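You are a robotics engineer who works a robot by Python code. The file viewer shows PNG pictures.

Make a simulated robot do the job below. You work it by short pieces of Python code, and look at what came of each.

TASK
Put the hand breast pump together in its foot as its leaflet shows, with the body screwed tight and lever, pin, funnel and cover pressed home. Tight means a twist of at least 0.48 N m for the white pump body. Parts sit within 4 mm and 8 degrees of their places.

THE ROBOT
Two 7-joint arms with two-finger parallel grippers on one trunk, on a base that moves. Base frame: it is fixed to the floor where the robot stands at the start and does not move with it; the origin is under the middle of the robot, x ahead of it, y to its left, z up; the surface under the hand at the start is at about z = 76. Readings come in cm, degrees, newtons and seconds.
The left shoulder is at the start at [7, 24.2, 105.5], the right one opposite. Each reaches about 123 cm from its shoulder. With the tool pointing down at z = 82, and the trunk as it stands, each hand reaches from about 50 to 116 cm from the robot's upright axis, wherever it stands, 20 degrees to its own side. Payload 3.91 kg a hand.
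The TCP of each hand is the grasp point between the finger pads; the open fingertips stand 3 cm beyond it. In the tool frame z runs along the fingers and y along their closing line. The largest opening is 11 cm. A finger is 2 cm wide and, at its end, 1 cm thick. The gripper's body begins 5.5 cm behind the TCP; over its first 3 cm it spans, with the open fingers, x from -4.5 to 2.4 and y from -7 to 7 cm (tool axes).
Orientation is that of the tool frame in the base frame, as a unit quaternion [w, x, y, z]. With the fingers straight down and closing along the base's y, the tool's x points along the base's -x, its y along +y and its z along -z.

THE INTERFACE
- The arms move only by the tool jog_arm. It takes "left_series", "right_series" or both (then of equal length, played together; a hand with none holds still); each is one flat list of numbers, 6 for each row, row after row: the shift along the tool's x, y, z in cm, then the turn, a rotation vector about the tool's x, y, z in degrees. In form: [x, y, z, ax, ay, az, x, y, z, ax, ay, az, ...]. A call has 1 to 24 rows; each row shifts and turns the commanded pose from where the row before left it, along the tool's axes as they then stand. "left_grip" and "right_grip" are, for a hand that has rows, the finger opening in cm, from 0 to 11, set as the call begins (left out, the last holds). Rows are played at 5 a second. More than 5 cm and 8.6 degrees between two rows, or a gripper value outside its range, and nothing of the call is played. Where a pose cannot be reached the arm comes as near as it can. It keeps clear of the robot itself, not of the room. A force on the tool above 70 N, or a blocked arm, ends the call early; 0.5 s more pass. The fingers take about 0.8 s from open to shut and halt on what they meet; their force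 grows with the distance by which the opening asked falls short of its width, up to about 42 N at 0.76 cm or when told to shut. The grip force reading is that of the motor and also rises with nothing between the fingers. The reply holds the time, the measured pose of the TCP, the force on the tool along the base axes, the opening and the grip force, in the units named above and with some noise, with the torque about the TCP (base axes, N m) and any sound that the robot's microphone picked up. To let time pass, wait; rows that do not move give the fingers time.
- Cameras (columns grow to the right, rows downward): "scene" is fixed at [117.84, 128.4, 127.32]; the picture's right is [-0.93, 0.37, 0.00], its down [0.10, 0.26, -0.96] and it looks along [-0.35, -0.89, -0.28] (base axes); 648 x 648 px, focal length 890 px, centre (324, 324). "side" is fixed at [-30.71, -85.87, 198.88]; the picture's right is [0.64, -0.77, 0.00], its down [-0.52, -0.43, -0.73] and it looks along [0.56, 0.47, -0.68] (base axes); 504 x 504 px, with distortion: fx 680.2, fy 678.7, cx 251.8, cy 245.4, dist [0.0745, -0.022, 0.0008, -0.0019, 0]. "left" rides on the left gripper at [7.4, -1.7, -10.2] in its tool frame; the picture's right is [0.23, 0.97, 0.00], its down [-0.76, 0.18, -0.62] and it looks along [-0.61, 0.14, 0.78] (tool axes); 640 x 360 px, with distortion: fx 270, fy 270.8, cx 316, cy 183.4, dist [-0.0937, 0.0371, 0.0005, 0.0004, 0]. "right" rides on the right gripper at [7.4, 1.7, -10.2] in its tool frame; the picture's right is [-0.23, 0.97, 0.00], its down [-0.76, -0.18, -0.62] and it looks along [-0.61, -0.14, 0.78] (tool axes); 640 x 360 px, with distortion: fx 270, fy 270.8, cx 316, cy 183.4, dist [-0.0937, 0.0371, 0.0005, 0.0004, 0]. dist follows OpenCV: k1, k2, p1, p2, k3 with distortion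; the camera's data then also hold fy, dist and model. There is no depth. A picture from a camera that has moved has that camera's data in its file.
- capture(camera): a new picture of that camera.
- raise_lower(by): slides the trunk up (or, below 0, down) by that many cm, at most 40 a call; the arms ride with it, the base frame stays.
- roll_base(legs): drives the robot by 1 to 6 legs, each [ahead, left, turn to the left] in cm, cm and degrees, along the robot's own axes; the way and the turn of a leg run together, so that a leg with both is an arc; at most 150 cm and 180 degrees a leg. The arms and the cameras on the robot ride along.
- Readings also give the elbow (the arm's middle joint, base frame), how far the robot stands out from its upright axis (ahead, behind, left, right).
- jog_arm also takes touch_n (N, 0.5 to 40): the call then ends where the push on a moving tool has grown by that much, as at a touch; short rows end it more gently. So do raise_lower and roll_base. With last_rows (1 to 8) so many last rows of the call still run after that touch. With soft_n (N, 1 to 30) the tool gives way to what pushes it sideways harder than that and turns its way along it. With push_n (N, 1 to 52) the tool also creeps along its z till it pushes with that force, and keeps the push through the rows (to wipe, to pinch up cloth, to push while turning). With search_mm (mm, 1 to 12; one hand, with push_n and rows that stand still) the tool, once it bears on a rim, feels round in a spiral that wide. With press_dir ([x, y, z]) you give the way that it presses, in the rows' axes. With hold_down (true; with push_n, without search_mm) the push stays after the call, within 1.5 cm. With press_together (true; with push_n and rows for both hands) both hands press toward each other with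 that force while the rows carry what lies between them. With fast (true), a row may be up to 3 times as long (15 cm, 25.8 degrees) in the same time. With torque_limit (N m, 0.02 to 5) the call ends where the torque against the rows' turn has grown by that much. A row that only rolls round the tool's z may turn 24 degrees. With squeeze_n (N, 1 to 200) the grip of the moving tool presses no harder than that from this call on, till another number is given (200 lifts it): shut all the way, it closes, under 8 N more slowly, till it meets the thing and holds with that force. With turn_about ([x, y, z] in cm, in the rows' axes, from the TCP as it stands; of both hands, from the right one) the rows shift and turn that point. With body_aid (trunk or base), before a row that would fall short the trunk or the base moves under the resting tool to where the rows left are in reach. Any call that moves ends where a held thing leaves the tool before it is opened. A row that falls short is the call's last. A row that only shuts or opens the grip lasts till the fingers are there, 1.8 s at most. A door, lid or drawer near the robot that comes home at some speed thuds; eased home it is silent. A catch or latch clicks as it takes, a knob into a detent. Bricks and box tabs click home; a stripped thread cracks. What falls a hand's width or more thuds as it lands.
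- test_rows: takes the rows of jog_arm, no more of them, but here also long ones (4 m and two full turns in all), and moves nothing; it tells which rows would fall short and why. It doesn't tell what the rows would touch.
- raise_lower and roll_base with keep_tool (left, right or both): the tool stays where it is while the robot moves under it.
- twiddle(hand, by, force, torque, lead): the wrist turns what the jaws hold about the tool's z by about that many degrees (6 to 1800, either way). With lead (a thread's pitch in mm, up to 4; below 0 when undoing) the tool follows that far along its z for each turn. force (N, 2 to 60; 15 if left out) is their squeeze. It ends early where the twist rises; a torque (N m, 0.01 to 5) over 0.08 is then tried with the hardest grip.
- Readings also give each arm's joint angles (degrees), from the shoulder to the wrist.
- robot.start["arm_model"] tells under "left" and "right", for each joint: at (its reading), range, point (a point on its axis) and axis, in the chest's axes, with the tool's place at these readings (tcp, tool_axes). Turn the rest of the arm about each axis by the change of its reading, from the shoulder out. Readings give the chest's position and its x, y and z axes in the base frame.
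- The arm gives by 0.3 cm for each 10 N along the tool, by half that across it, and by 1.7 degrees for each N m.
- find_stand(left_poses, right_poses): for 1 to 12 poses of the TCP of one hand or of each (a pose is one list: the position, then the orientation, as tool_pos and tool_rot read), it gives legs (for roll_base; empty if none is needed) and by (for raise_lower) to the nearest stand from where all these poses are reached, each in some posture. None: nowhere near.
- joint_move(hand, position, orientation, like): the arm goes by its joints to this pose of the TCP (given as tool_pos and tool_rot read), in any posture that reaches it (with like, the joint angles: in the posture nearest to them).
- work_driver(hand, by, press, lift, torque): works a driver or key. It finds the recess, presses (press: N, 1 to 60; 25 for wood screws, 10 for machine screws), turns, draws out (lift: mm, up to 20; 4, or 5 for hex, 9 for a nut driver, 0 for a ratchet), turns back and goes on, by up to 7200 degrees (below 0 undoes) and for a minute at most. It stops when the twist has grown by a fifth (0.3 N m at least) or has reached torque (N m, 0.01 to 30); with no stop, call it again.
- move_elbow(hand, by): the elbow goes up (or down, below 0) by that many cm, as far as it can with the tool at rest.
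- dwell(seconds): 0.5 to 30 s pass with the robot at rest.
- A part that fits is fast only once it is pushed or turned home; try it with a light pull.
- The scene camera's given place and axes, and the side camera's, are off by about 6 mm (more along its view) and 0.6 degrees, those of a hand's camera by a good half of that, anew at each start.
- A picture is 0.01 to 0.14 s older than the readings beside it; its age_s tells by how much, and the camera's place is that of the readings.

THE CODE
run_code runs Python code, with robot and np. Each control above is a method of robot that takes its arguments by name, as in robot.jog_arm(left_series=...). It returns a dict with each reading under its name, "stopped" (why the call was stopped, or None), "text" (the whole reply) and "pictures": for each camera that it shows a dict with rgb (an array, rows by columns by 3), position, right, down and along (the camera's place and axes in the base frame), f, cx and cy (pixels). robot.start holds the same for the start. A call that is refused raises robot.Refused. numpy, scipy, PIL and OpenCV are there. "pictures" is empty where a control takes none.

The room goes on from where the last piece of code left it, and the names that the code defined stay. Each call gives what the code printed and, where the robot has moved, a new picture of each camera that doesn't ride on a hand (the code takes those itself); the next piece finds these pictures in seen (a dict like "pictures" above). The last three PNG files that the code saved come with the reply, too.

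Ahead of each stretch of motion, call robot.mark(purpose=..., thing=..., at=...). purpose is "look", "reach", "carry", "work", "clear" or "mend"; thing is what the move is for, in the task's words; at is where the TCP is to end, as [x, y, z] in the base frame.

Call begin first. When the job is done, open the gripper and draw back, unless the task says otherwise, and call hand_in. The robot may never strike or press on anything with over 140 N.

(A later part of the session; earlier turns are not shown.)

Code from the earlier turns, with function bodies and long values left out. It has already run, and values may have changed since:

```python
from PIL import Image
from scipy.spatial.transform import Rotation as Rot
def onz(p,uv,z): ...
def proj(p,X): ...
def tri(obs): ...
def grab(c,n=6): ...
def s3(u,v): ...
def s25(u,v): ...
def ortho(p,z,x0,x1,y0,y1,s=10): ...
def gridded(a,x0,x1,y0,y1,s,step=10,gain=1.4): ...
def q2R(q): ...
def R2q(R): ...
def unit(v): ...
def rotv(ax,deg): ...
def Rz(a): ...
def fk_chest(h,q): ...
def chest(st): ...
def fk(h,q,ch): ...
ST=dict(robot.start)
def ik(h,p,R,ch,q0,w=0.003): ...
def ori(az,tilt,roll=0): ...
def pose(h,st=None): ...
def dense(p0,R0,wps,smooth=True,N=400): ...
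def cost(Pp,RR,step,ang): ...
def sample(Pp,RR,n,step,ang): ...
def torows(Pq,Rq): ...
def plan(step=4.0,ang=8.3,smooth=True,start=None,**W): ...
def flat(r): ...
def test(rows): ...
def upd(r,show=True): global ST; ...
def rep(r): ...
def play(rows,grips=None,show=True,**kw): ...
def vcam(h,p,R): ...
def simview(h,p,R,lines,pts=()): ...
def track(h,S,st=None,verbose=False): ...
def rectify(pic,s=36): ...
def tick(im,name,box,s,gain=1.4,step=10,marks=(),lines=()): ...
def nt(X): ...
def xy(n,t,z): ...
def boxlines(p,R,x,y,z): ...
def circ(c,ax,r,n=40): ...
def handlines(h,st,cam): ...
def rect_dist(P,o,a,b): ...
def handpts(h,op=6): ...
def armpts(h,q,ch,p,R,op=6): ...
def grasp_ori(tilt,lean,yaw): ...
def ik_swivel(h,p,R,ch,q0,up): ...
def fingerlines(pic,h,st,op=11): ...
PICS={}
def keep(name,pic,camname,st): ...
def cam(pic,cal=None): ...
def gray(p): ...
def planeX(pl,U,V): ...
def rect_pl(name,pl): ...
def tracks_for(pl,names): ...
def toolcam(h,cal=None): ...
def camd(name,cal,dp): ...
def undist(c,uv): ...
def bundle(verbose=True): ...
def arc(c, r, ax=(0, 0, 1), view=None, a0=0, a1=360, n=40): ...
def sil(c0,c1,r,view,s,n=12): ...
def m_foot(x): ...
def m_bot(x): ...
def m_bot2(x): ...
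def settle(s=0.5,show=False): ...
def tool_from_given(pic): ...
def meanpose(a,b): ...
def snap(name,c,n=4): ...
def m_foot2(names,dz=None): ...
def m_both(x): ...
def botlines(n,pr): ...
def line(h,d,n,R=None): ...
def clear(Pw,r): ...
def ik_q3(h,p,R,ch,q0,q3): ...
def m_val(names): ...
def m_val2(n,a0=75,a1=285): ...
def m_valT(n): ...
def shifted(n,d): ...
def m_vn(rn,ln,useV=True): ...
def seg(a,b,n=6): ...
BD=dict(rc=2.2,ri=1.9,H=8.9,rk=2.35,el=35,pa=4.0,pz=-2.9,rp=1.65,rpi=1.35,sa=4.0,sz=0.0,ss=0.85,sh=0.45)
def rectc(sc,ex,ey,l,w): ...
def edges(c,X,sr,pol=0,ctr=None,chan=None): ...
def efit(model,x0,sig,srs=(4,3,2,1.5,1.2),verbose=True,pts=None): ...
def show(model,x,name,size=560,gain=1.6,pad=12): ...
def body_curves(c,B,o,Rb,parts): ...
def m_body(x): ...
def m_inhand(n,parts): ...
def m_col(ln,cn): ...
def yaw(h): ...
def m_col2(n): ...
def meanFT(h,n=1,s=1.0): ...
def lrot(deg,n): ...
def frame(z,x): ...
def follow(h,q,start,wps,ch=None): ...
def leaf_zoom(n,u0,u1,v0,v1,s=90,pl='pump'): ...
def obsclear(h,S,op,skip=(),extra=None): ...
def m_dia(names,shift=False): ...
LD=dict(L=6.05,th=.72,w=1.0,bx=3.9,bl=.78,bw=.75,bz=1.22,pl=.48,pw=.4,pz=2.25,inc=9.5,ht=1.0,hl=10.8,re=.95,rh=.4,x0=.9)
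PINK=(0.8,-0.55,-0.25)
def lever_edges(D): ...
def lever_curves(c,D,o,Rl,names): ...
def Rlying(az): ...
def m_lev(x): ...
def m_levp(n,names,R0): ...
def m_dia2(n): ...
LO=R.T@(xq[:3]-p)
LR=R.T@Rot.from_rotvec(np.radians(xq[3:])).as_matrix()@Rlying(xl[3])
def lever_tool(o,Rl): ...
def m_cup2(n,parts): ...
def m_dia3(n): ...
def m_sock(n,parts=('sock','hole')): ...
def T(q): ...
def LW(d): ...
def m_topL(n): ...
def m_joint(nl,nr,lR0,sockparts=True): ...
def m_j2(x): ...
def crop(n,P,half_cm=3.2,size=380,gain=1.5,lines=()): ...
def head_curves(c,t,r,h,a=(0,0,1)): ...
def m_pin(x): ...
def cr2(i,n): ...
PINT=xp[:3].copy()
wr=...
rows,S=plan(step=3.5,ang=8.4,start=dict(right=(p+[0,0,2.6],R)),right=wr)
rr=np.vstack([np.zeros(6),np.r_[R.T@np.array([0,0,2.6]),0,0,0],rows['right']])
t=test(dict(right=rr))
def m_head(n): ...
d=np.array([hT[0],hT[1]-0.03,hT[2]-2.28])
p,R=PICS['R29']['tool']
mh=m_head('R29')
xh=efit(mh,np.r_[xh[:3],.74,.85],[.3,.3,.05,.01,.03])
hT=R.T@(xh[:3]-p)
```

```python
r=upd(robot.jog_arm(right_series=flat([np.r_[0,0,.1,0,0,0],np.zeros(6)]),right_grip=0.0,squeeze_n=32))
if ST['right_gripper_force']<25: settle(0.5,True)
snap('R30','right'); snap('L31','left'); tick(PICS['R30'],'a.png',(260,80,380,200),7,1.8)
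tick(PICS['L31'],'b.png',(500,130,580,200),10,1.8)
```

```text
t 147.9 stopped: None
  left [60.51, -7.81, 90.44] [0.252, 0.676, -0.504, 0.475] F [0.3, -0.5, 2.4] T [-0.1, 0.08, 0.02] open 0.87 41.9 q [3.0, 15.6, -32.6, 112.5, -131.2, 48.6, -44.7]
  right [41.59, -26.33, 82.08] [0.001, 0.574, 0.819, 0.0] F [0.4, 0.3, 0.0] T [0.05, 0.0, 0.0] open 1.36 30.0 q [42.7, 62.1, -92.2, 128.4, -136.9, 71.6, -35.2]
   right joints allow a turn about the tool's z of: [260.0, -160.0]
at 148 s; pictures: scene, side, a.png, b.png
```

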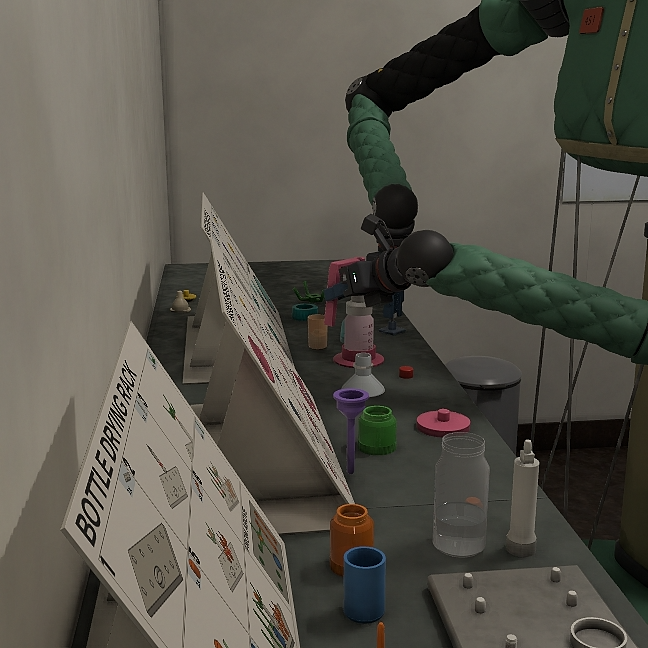

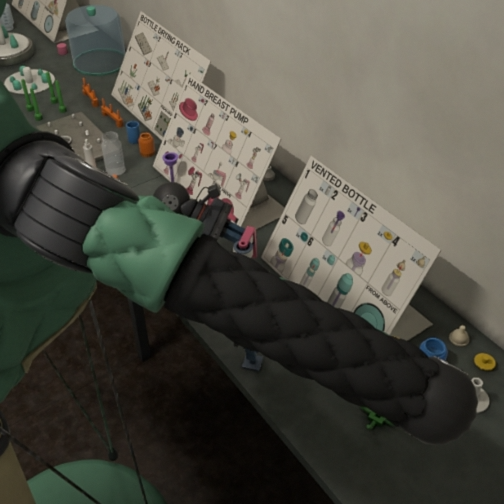

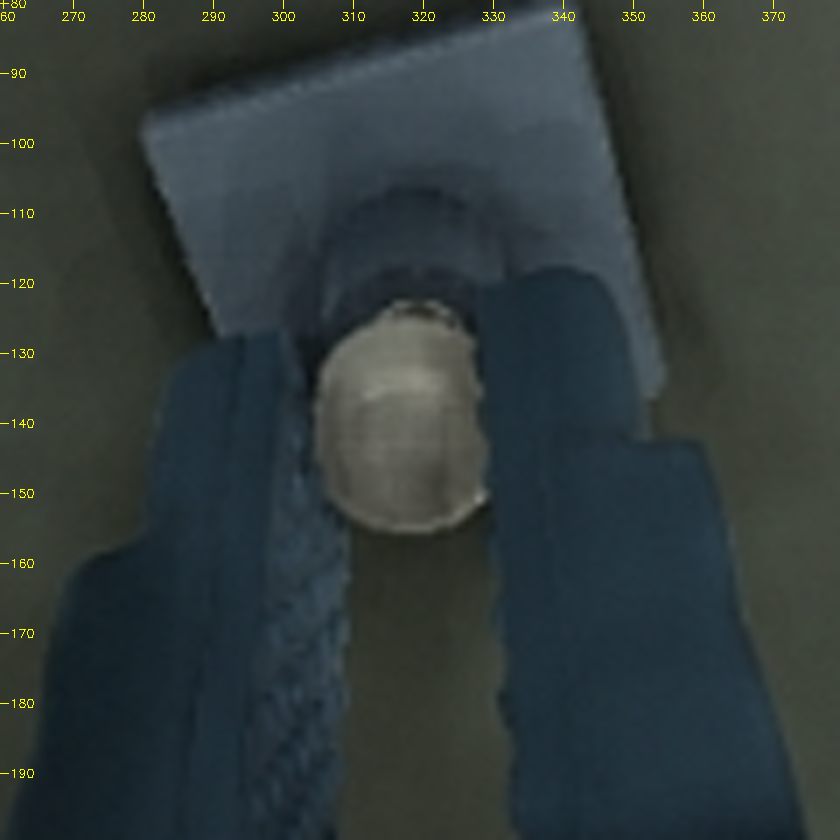

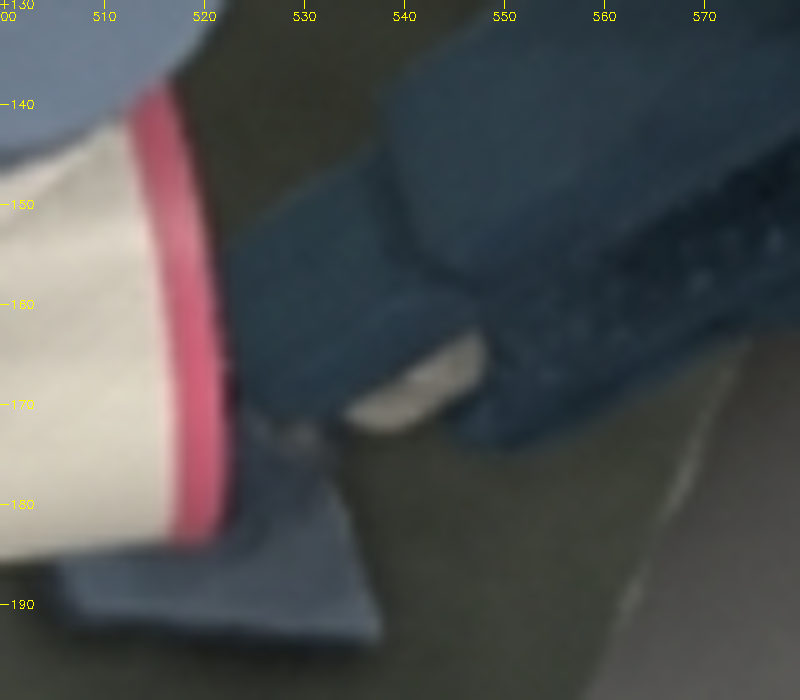

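```python
pl,Rl_=PICS['L31']['tool']; lo=pl+Rl_@LO; lR=Rl_@LR
print('eye by left',lo,np.round(Rot.from_matrix(lR).as_euler('ZYX',degrees=True),2))
p,R=pose('right'); RPN=ori(21.5,0)
tgt=np.r_[lo[:2],lo[2]+5.9+0.8]
wr=[(np.array([42.6,-25.3,91]),ori(305,0)),(np.array([46.5,-21.3,99]),ori(332,0)),(np.array([52,-15.5,102.3]),ori(365,0)),(tgt,RPN)]
rows,S=plan(step=3.5,ang=8.4,start=dict(right=(p+[0,0,3.0],R)),right=wr)
rr=np.vstack([np.r_[R.T@np.array([0,0,1.0]),0,0,0],np.r_[R.T@np.array([0,0,2.0]),0,0,0],rows['right']])
t=test(dict(right=rr)); print(t); print(np.round(np.array(S['right'][0]),1))
assert 'every row' in t
robot.mark(purpose='carry',thing='pin',at=[float(v) for v in np.r_[lo[:2],lo[2]+3.15]])
r=play(dict(right=rr))
snap('R31','right'); snap('L32','left')
tick(PICS['R31'],'a.png',(240,20,400,200),5,1.6)
tick(PICS['L32'],'b.png',(420,0,600,150),6,1.5)
```

```text
eye by left [ 55.26 -12.25  94.73] [-158.73   -0.33    0.18]
13 rows: every row is in reach
[[ 41.6 -26.3  85.1]
 [ 42.1 -25.8  88.4]
 [ 42.9 -25.   91.4]
 [ 44.  -23.8  93.9]
 [ 45.2 -22.6  96.4]
 [ 46.5 -21.3  98.7]
 [ 47.8 -19.9  99.8]
 [ 49.2 -18.5 100.6]
 [ 50.6 -17.  101.5]
 [ 52.  -15.5 102.1]
 [ 53.6 -13.9 101.9]
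 [ 55.3 -12.2 101.4]]
t 151.2 stopped: None
  left [60.39, -7.86, 90.51] [0.249, 0.677, -0.503, 0.476] F [1.8, 0.4, 2.8] T [-0.09, 0.02, 0.01] open 0.87 42.2 q [3.0, 15.5, -32.7, 112.8, -131.7, 48.7, -44.6]
  right [55.25, -12.37, 101.17] [0.001, -0.186, 0.982, 0.001] F [0.4, -0.7, 0.6] T [0.04, -0.02, -0.01] open 1.35 30.4 q [69.8, 46.4, -93.1, 127.5, -112.4, 84.5, -119.0]
   right joints allow a turn about the tool's z of: [310.0, -50.0]
at 151 s; pictures: scene, side, a.png, b.png
```

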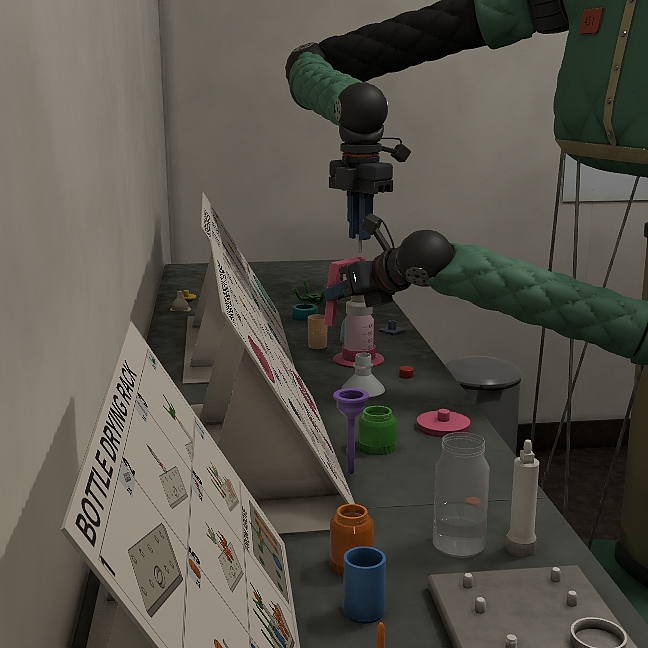

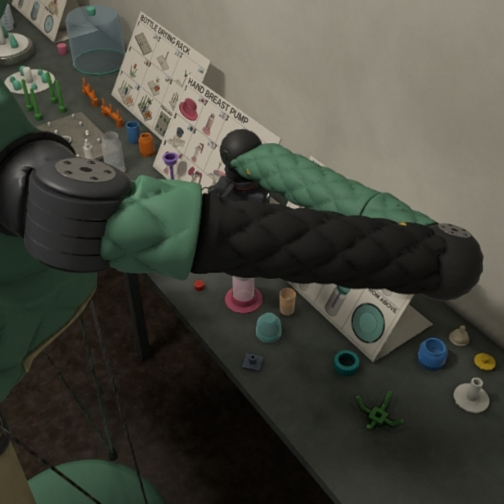

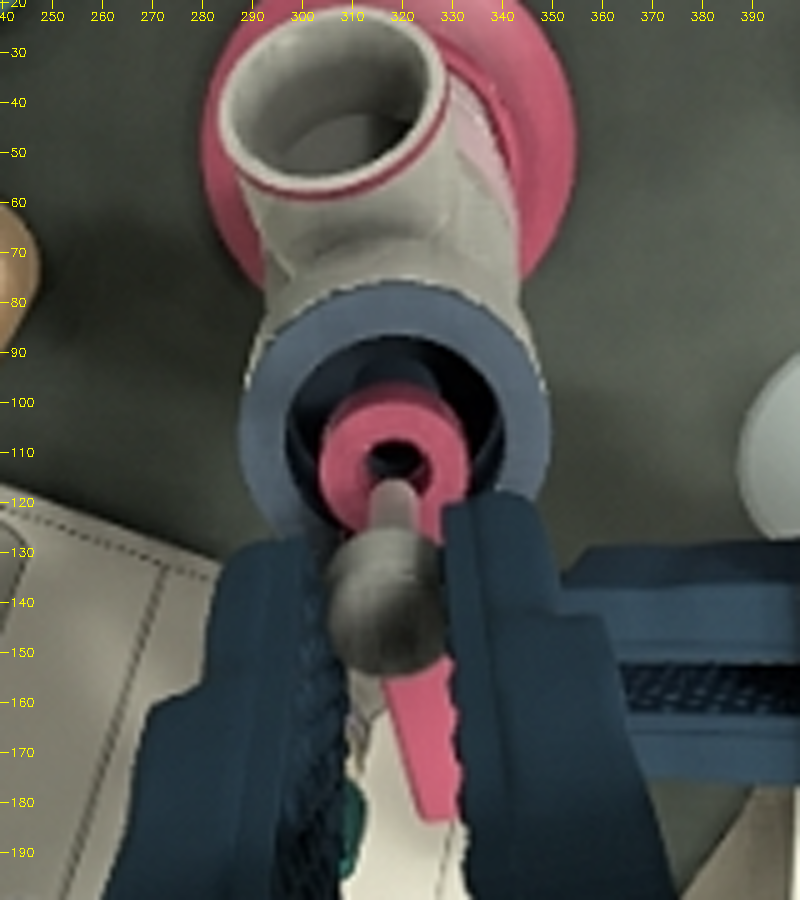

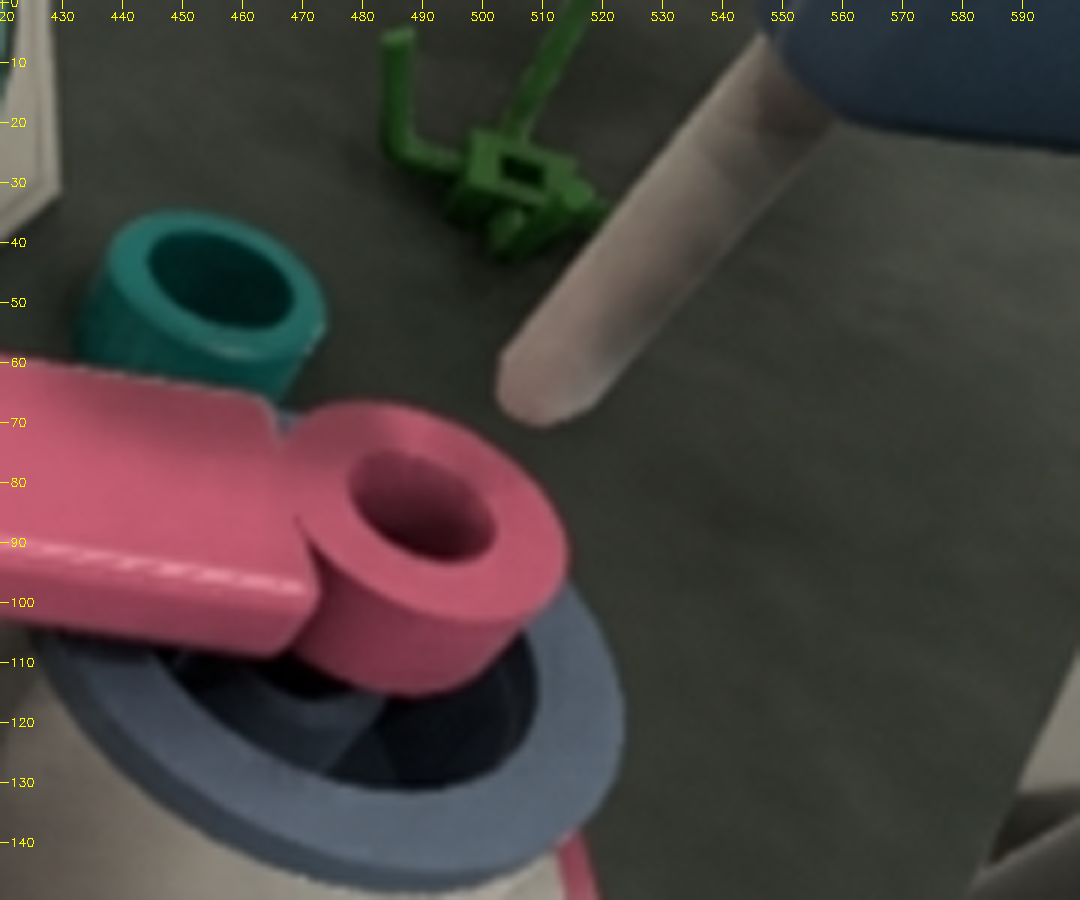

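```python
pl,Rl_=PICS['L32']['tool']; lo=pl+Rl_@LO; lR=Rl_@LR; print(lo)
def m_pe(x):
    cl=shifted('L32',x[6:9]); cr=shifted('R31',x[9:12]); a=unit([x[3],x[4],1]); t=lo+x[:3]; rs=x[5]; out=[]
    vl=cl['position']; vr=cr['position']
    out+=[(cl,sil(t+.35*a,t+1.9*a,rs,vl,s,10),1,t+a) for s in(1,-1)]
    out+=[(cr,sil(t+.45*a,t+1.3*a,rs,vr,s,5),1,t+a,[-.3,.7,.6] and None) for s in()]
    out+=[(cr,sil(t+.45*a,t+1.3*a,rs,vr,s,5),-1,t+a,PINK) for s in(1,-1)]
    out+=[(cl,arc(t,x[12],a,vl,-60,60,8),1,t+.3*a),(cr,arc(t,x[12],a,vr,-50,50,8),1,t+.3*a)]
    out+=lever_curves(cl,LD,lo,lR,['hole',('eye',0,20,120),'top_f','bot1_n'])
    z=np.array([0,0,1.])
    out+=[(cr,arc(lo,LD['re'],z,vr,60,130,10),1,lo,PINK),(cr,arc(lo,LD['re'],z,vr,-110,-60,10),1,lo,PINK),(cr,arc(lo,LD['rh'],z,vr,-100,100,14),-1,lo)]
    t2=lo+[0,0,x[13]]
    out+=[(cr,arc(t2,1.55,z,vr,-100,100,20),-1,t2)]
    return out
x0=np.r_[0,0,1.0,0,0,.34,np.zeros(6),.22,-1.0]
xq=efit(m_pe,x0,[.2,.2,.3,.03,.03,.05]+[.02]*3+[.2]*3+[.05,.05],srs=(5,4,3,2,1.5,1.2))
M=m_pe(xq)
tick(PICS['L32'],'a.png',(450,0,580,130),7,1.5,lines=[proj(m[0],m[1]) for m in M if m[0]['cam']=='left'])
tick(PICS['R31'],'b.png',(280,75,355,160),10,1.6,lines=[proj(m[0],m[1]) for m in M if m[0]['cam']=='right'])
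```

```text
[ 55.23 -12.28  94.74]
fit [-0.11, -0.05, 0.89, 0.01, 0.01, 0.31, -0.02, 0.01, -0.03, -0.01, -0.07, -0.19, 0.23, -0.99] med px 0.15
at 151 s; pictures: a.png, b.png
```

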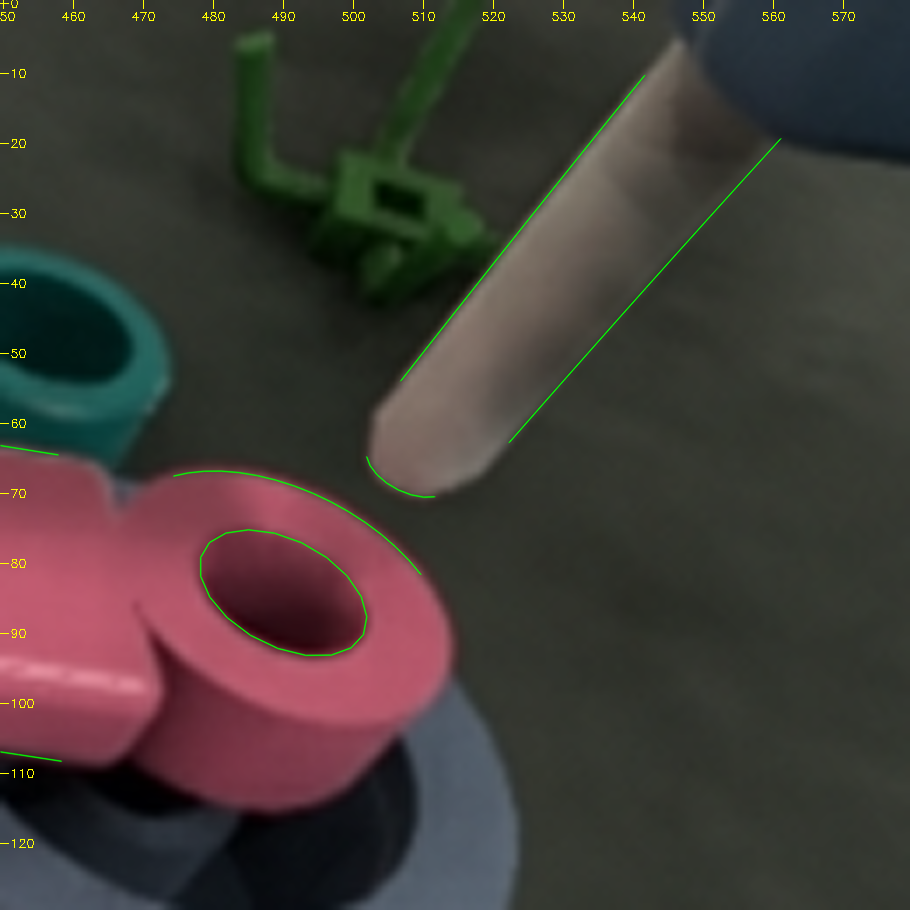

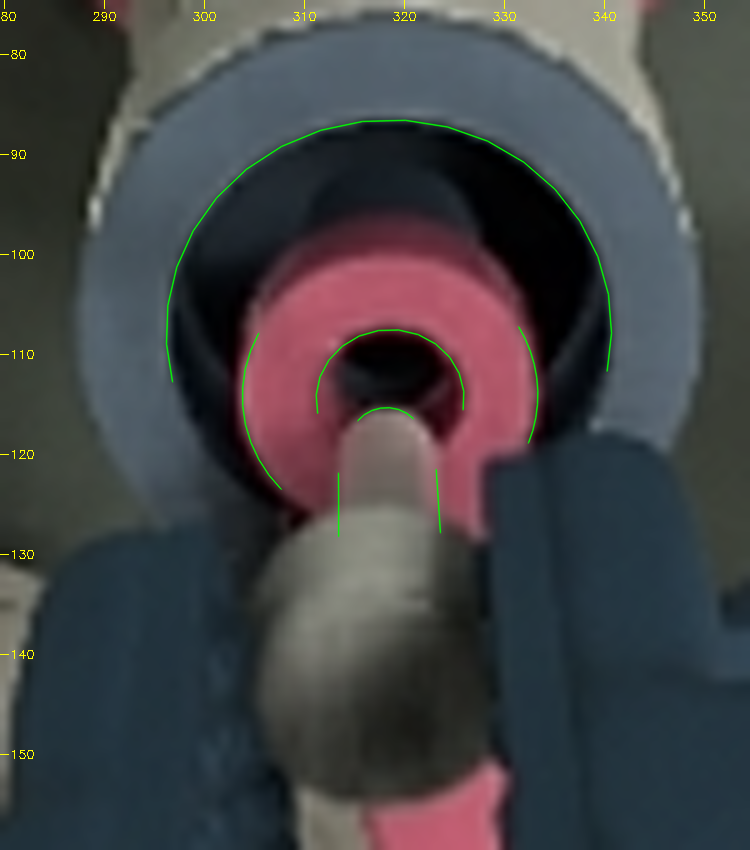

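```python
p,R=pose('right'); print(p)
rows=[np.r_[R.T@np.array([.11,.05,-.45]),0,0,0]]+[np.r_[R.T@np.array([0,0,-.45]),0,0,0]]*4+[np.r_[R.T@np.array([0,0,-.27]),0,0,0]]*4
r=upd(robot.jog_arm(right_series=flat(rows),touch_n=6.0))
snap('R32','right'); snap('L33','left')
tick(PICS['R32'],'a.png',(240,20,400,200),5,1.6)
tick(PICS['L33'],'b.png',(420,0,600,150),6,1.5)
```

```text
[ 55.25 -12.37 101.17]
t 153.3 stopped: None
  left [60.42, -7.84, 90.49] [0.25, 0.677, -0.503, 0.475] F [0.8, -0.3, 1.9] T [-0.12, 0.1, -0.03] open 0.87 42.1 q [3.0, 15.5, -32.7, 112.8, -131.6, 48.8, -44.5]
  right [55.29, -12.19, 98.09] [-0.001, -0.186, 0.983, -0.001] F [-0.5, -0.9, 2.0] T [-0.07, 0.02, 0.02] open 1.35 29.9 q [67.8, 45.7, -94.4, 125.4, -114.8, 83.0, -119.6]
   right joints allow a turn about the tool's z of: [310.0, -50.0] | heard: snap
at 153 s; pictures: scene, side, a.png, b.png
```

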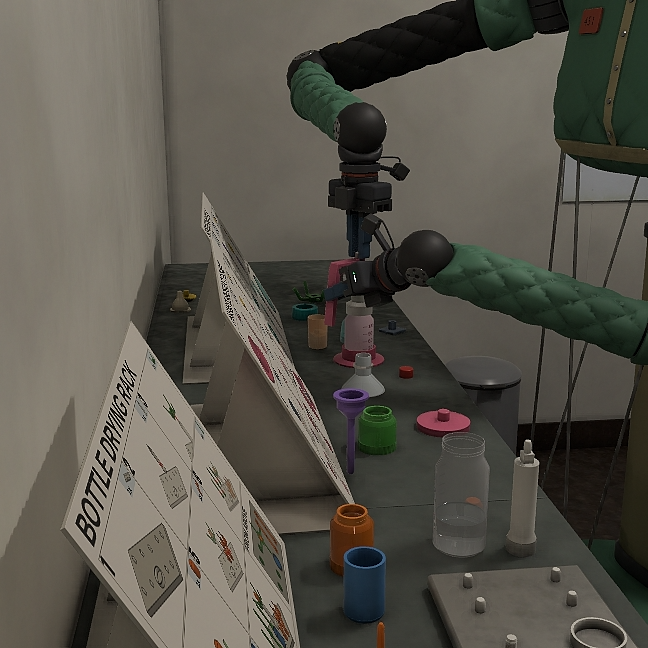

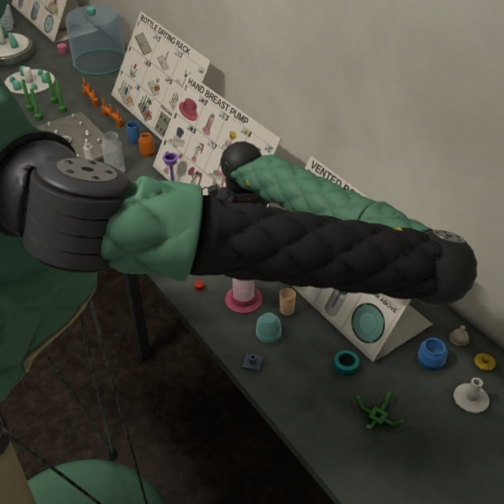

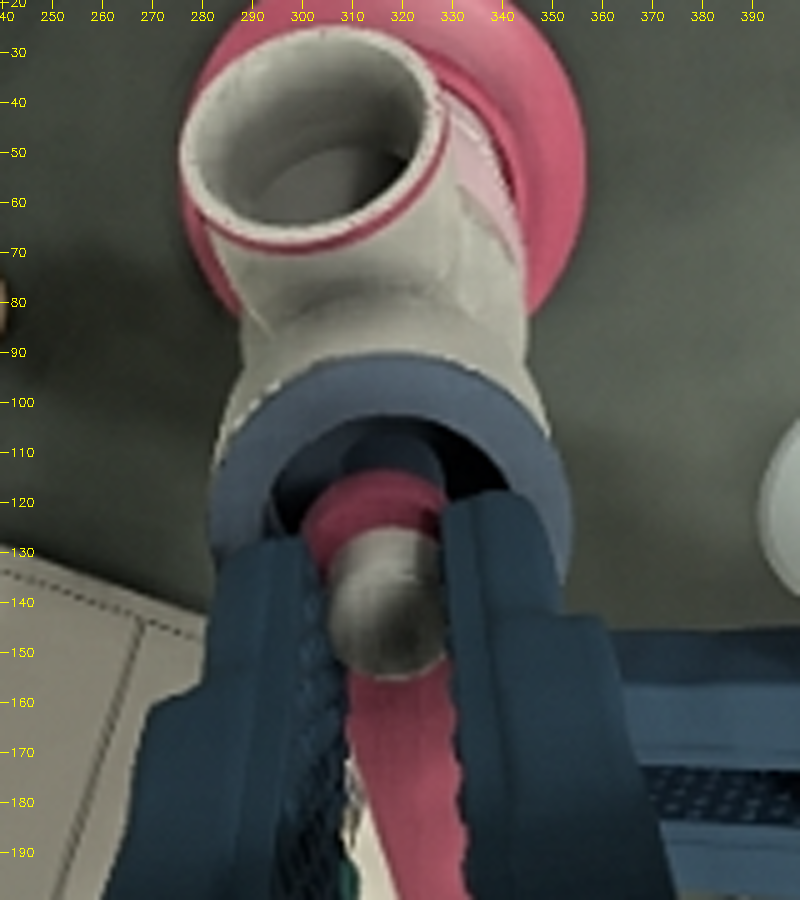

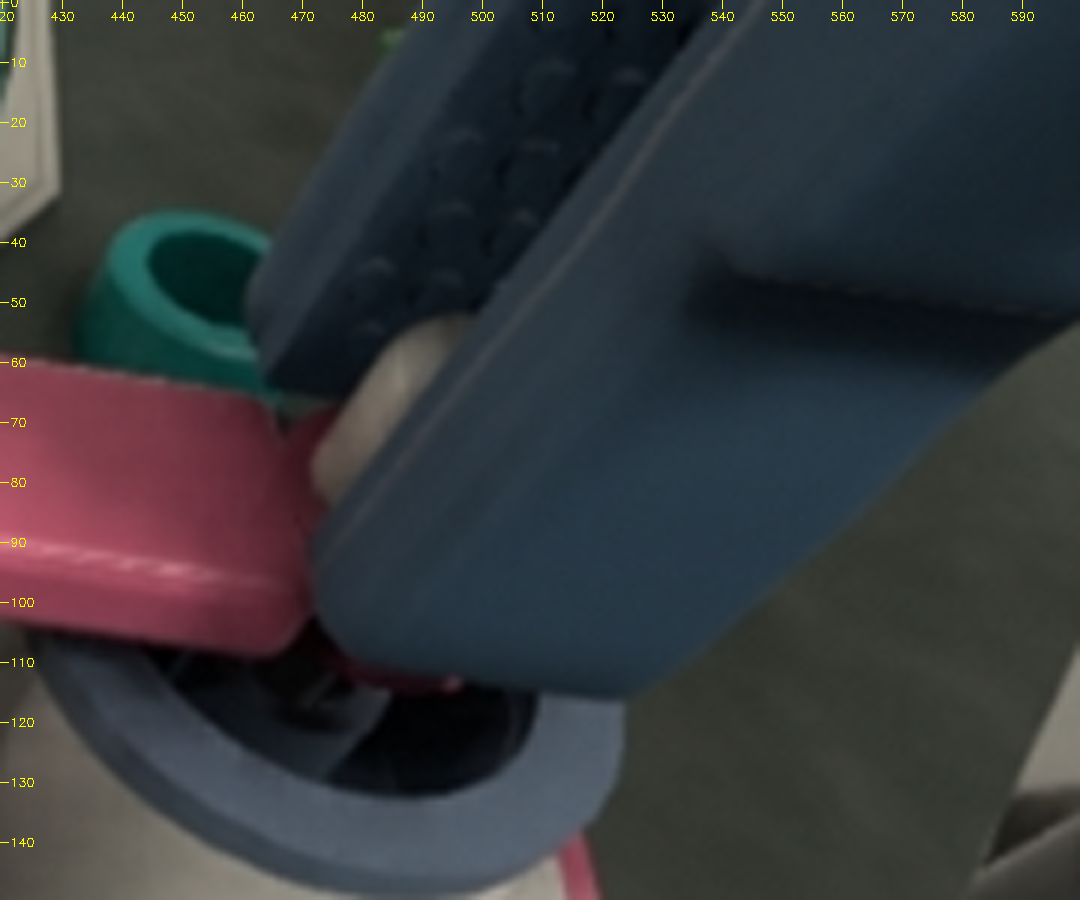

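```python
z=np.array([0,0,1.])
def port_frame(o,phi,el,pa,pz):
    Rx=Rz(phi); u=Rx[:,0]*np.cos(np.radians(el))+z*np.sin(np.radians(el)); return o+Rx[:,0]*pa+z*pz,u
# x: phi, el, pa, pz, rp, rpi, ring depth, then shifts of R31,R32,L30
O=np.array([55.23,-12.28,93.44])
def m_port(x):
    pm,u=port_frame(O,x[0],x[1],x[2],x[3]); out=[]; t=O+[0,0,.27]
    for i,n in enumerate(('R31','R32')):
        c=shifted(n,x[7+3*i:10+3*i]); v=c['position']
        out+=[(c,arc(pm,x[4],u,v,100,260,20),1,pm),(c,arc(pm,x[5],u,v,-100,100,20),-1,pm),(c,arc(pm,x[4],u,v,-60,60,14),1,pm)]
        out+=[(c,arc(t,1.55,z,v,-70,70,16),-1,t),(c,arc(t,2.19,z,v,95,110,5),1,t),(c,arc(t,2.19,z,v,-110,-95,5),1,t)]
    c=shifted('L30',x[13:16]); v=c['position']
    out+=[(c,arc(t,1.55,z,v,-50,80,16),-1,t),(c,arc(t,2.19,z,v,70,120,8),1,t)]
    out+=[(c,arc(pm,x[4],u,v,-50,30,14),1,pm-u,PINK)]
    out+=[(c,sil(pm-.6*u,pm-1.8*u,x[6],v,s,8),1,pm-u) for s in (SG,)]
    out+=[(c,sil(pm-2.4*u,pm-4.2*u,x[16],v,s,8),1,pm-3*u) for s in (SG,)]
    return out
x0=np.r_[201.3,35,3.8,-2.8,1.67,1.41,1.62,np.zeros(9),1.5]
pm,u=port_frame(O,*x0[:4]); v=cam('L30')['position']
SG=1 if sil(pm,pm-u,1.6,v,1)[0,2]<sil(pm,pm-u,1.6,v,-1)[0,2] else -1
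M=m_port(x0)
def sh3(M,xs_):
    a=tick(PICS['R31'],None,(270,10,360,130),6,1.5,lines=[proj(m[0],m[1]) for m in M[:6]])
    b=tick(PICS['R32'],None,(270,20,360,140),6,1.5,lines=[proj(m[0],m[1]) for m in M[6:12]])
    Image.fromarray(np.hstack([a,b])).save('a.png')
    tick(PICS['L30'],'b.png',(410,90,540,210),7,1.3,lines=[proj(m[0],m[1]) for m in M[12:]])
sh3(M,x0)
```

```text
at 153 s; pictures: a.png, b.png
```

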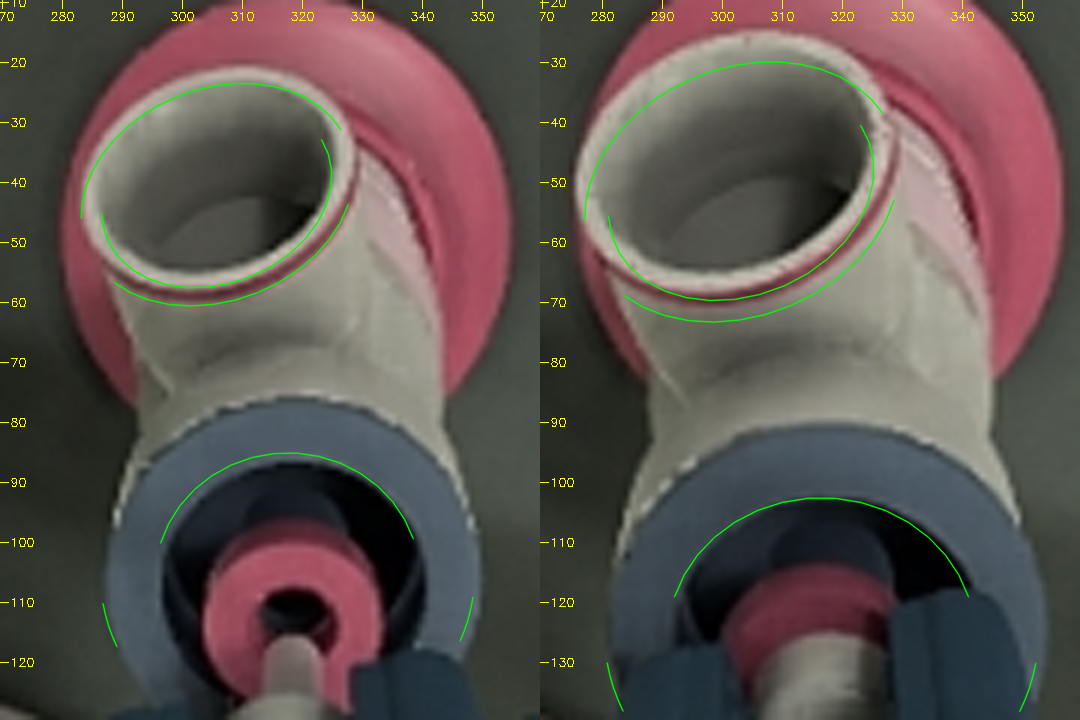

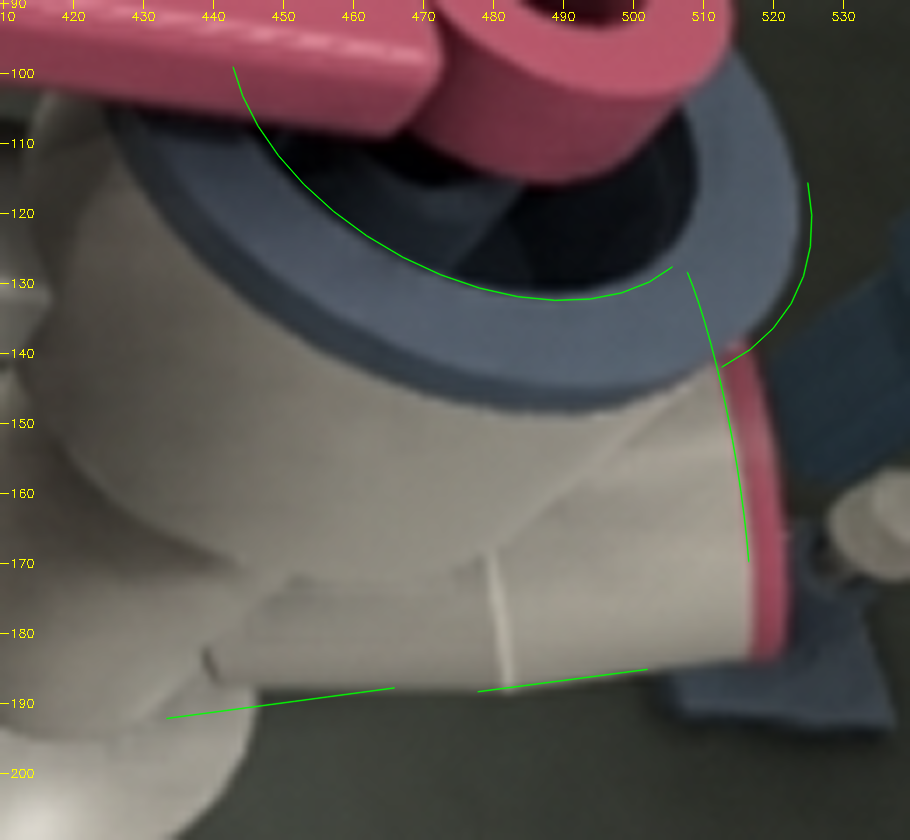

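```python
def m_port(x):
    pm,u=port_frame(O,x[0],x[1],x[2],x[3]); out=[]; t=O+[0,0,.27]
    for i,n in enumerate(('R31','R32')):
        c=shifted(n,x[7+3*i:10+3*i]); v=c['position']; t2=t-[0,0,.06*i]
        out+=[(c,arc(pm,x[4],u,v,100,260,20),1,pm,[-.3,.7,.6]),(c,arc(pm,x[5],u,v,-100,100,20),-1,pm),(c,arc(pm,x[4],u,v,-60,60,14),1,pm)]
        out+=[(c,arc(t2,1.55,z,v,-70,70,16),-1,t2),(c,arc(t2,2.19,z,v,95,110,5),1,t2),(c,arc(t2,2.19,z,v,-110,-95,5),1,t2)]
    c=shifted('L30',x[13:16]); v=c['position']
    out+=[(c,arc(t,1.55,z,v,-30,110,16),-1,t),(c,arc(t,2.19,z,v,95,130,8),1,t)]
    out+=[(c,arc(pm,x[16],u,v,-35,65,14),1,pm-u,PINK)]
    out+=[(c,sil(pm-.4*u,pm-1.8*u,x[6],v,s,10),1,pm-u) for s in (SG,)]
    return out
x0=np.r_[201.3,35,4.1,-2.6,1.65,1.41,1.62,-.01,-.07,-.19,0,0,0,0.03,0,0,1.67]
xo=efit(m_port,x0,[1.5,4,.3,.3,.06,.06,.04]+[.1]*9+[.04],srs=(4,3,2,1.5,1.2))
sh3(m_port(xo),xo)
```

```text
fit [201.51, 35.13, 4.1, -2.69, 1.63, 1.42, 1.64, -0.05, -0.1, -0.13, 0.08, -0.03, -0.26, -0.11, -0.05, -0.03, 1.66] med px 0.13
at 153 s; pictures: a.png, b.png
```

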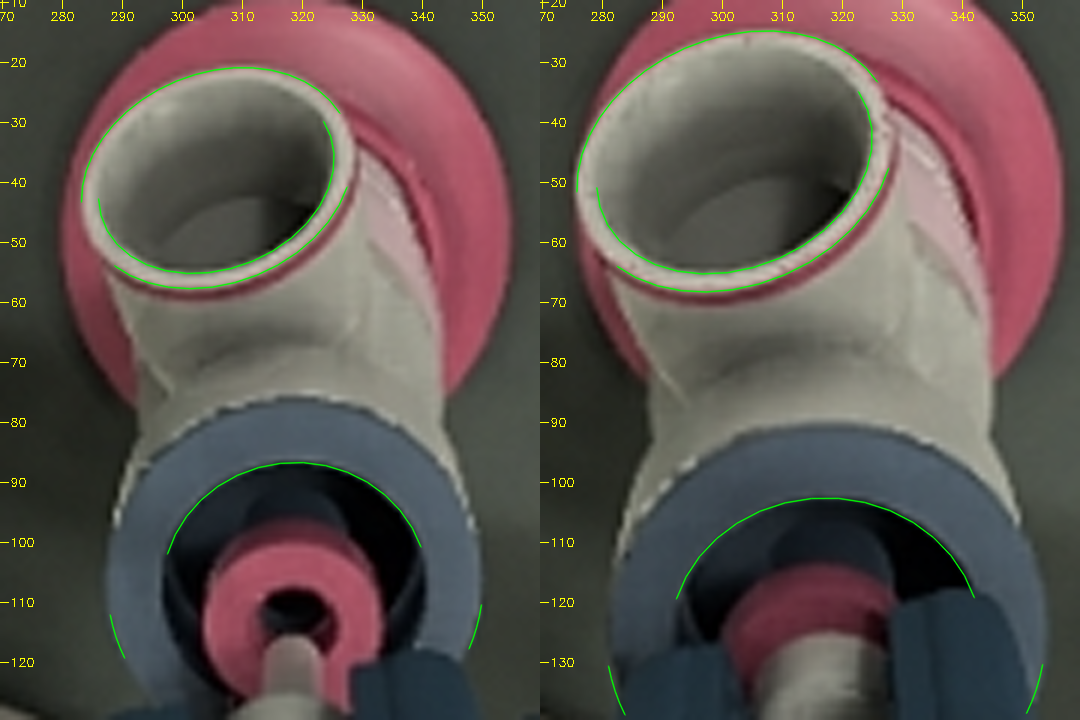

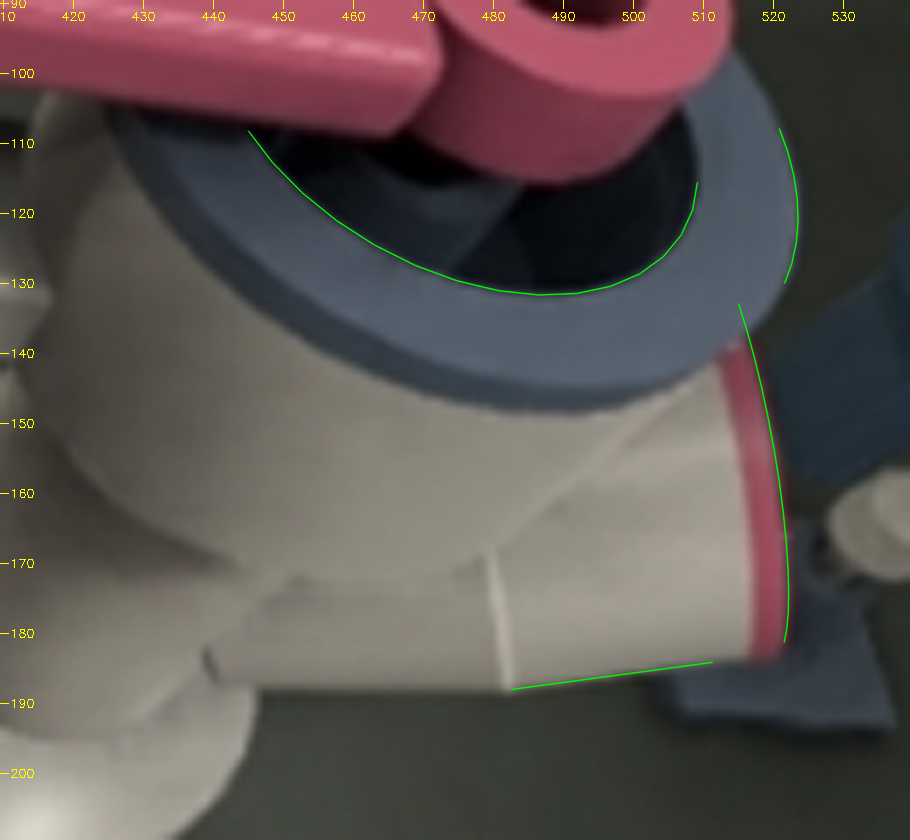

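```python
BD.update(el=35.0,pa=4.10,pz=-2.69,rp=1.63,rpi=1.42); PHI=201.5
def views(P,m=25):
    out=[]
    for n in sorted(PICS):
        if n[0] not in 'LR': continue
        c=cam(n); d=(P-c['position'])@c['along']
        if d<=0: continue
        uv=proj(c,P)[0]; H,W=c['rgb'].shape[:2]
        q=(P-c['position']); 
        if np.linalg.norm(q)/d>2.0: continue
        if m<uv[0]<W-m and m<uv[1]<225: out.append((round(float(np.linalg.norm(q)),1),n,np.round(uv).tolist(),np.round(c['position']).tolist()))
    return sorted(out)
F0=np.array([60.4,2,79.0]); K0=np.array([56.2,20.5,77.5])
for v in views(F0): print(v)
print()
for v in views(K0): print(v)
Image.fromarray(np.hstack([crop(n,F0,5.5,560) for n in ('C0','S0')])).save('a.png')
```

```text
(24.6, 'L3', [331.0, 87.0], [47.0, 20.0, 90.0])
(24.6, 'L3b', [331.0, 87.0], [47.0, 20.0, 90.0])
(24.7, 'L4', [331.0, 87.0], [47.0, 20.0, 90.0])
(28.0, 'R9', [481.0, 157.0], [46.0, -12.0, 99.0])
(28.1, 'R10', [480.0, 157.0], [46.0, -11.0, 99.0])
(29.3, 'R8', [471.0, 144.0], [47.0, -11.0, 101.0])
(30.0, 'R17', [154.0, 43.0], [63.0, -13.0, 105.0])
(30.5, 'R18', [156.0, 65.0], [62.0, -14.0, 105.0])
(31.0, 'R19', [159.0, 79.0], [62.0, -15.0, 105.0])
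(33.7, 'L2', [335.0, 87.0], [43.0, 26.0, 94.0])
(34.2, 'R16', [342.0, 193.0], [51.0, -18.0, 105.0])
(34.4, 'R15', [341.0, 192.0], [51.0, -18.0, 105.0])
(35.6, 'R32', [426.0, 127.0], [48.0, -13.0, 109.0])
(36.1, 'R14', [314.0, 186.0], [53.0, -19.0, 107.0])
(38.4, 'R31', [419.0, 115.0], [48.0, -13.0, 112.0])

(22.2, 'L2', [205.0, 178.0], [43.0, 26.0, 94.0])
(24.6, 'L22', [40.0, 43.0], [51.0, 41.0, 91.0])
(43.7, 'R17', [29.0, 112.0], [63.0, -13.0, 105.0])
(44.5, 'R18', [56.0, 144.0], [62.0, -14.0, 105.0])
(45.1, 'R19', [74.0, 163.0], [62.0, -15.0, 105.0])
(46.7, 'R32', [570.0, 113.0], [48.0, -13.0, 109.0])
(49.0, 'R31', [552.0, 103.0], [48.0, -13.0, 112.0])
at 153 s; pictures: a.png
```

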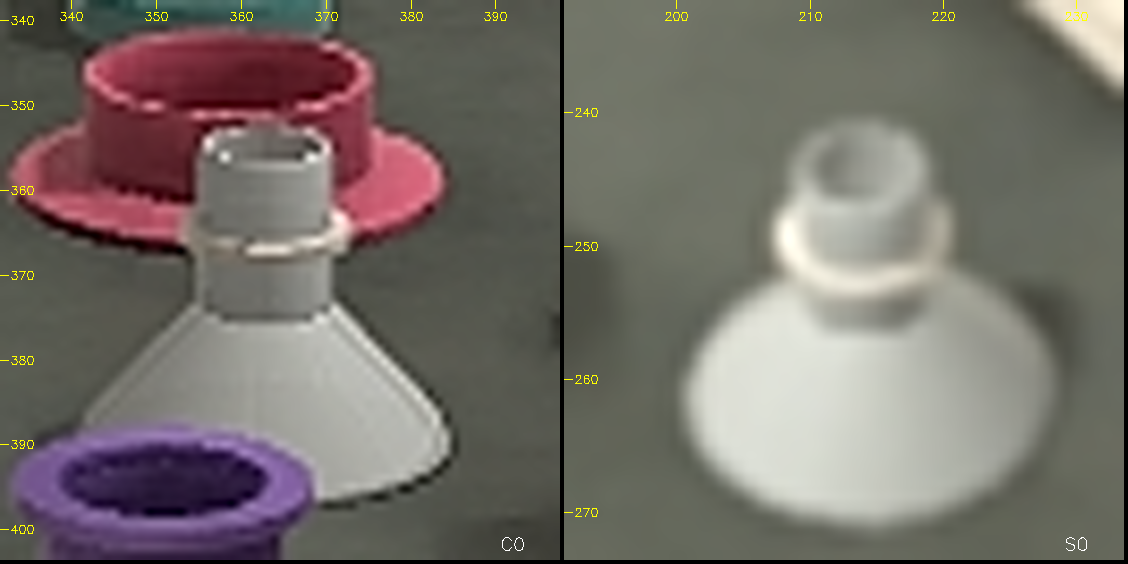

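```python
FD=dict(H=6.1,rs=1.33,ri=1.05,hr=1.65,tr=.3,rr=1.62,hn=3.15,rm=3.62,tm=.15)
def fun_circles(D,t,a):
    return [arc(t,D['rs'],a),arc(t,D['ri'],a),arc(t-a*D['hr'],D['rr'],a),arc(t-a*(D['hr']+D['tr']),D['rr'],a),arc(t-a*D['hn'],D['rs'],a),arc(t-a*D['H'],D['rm'],a)]
FT=np.array([60.4,2.0,82.1]); NF=['L3','R9','R17','R32','L2','R16']
A=[crop(n,F0,5.0,420,1.3,lines=fun_circles(FD,FT,z)) for n in NF]
Image.fromarray(np.vstack([np.hstack(A[:3]),np.hstack(A[3:])])).save('a.png')
A=[crop(n,F0,5.0,420,1.3) for n in NF]
Image.fromarray(np.vstack([np.hstack(A[:3]),np.hstack(A[3:])])).save('b.png')
```

```text
at 153 s; pictures: a.png, b.png
```

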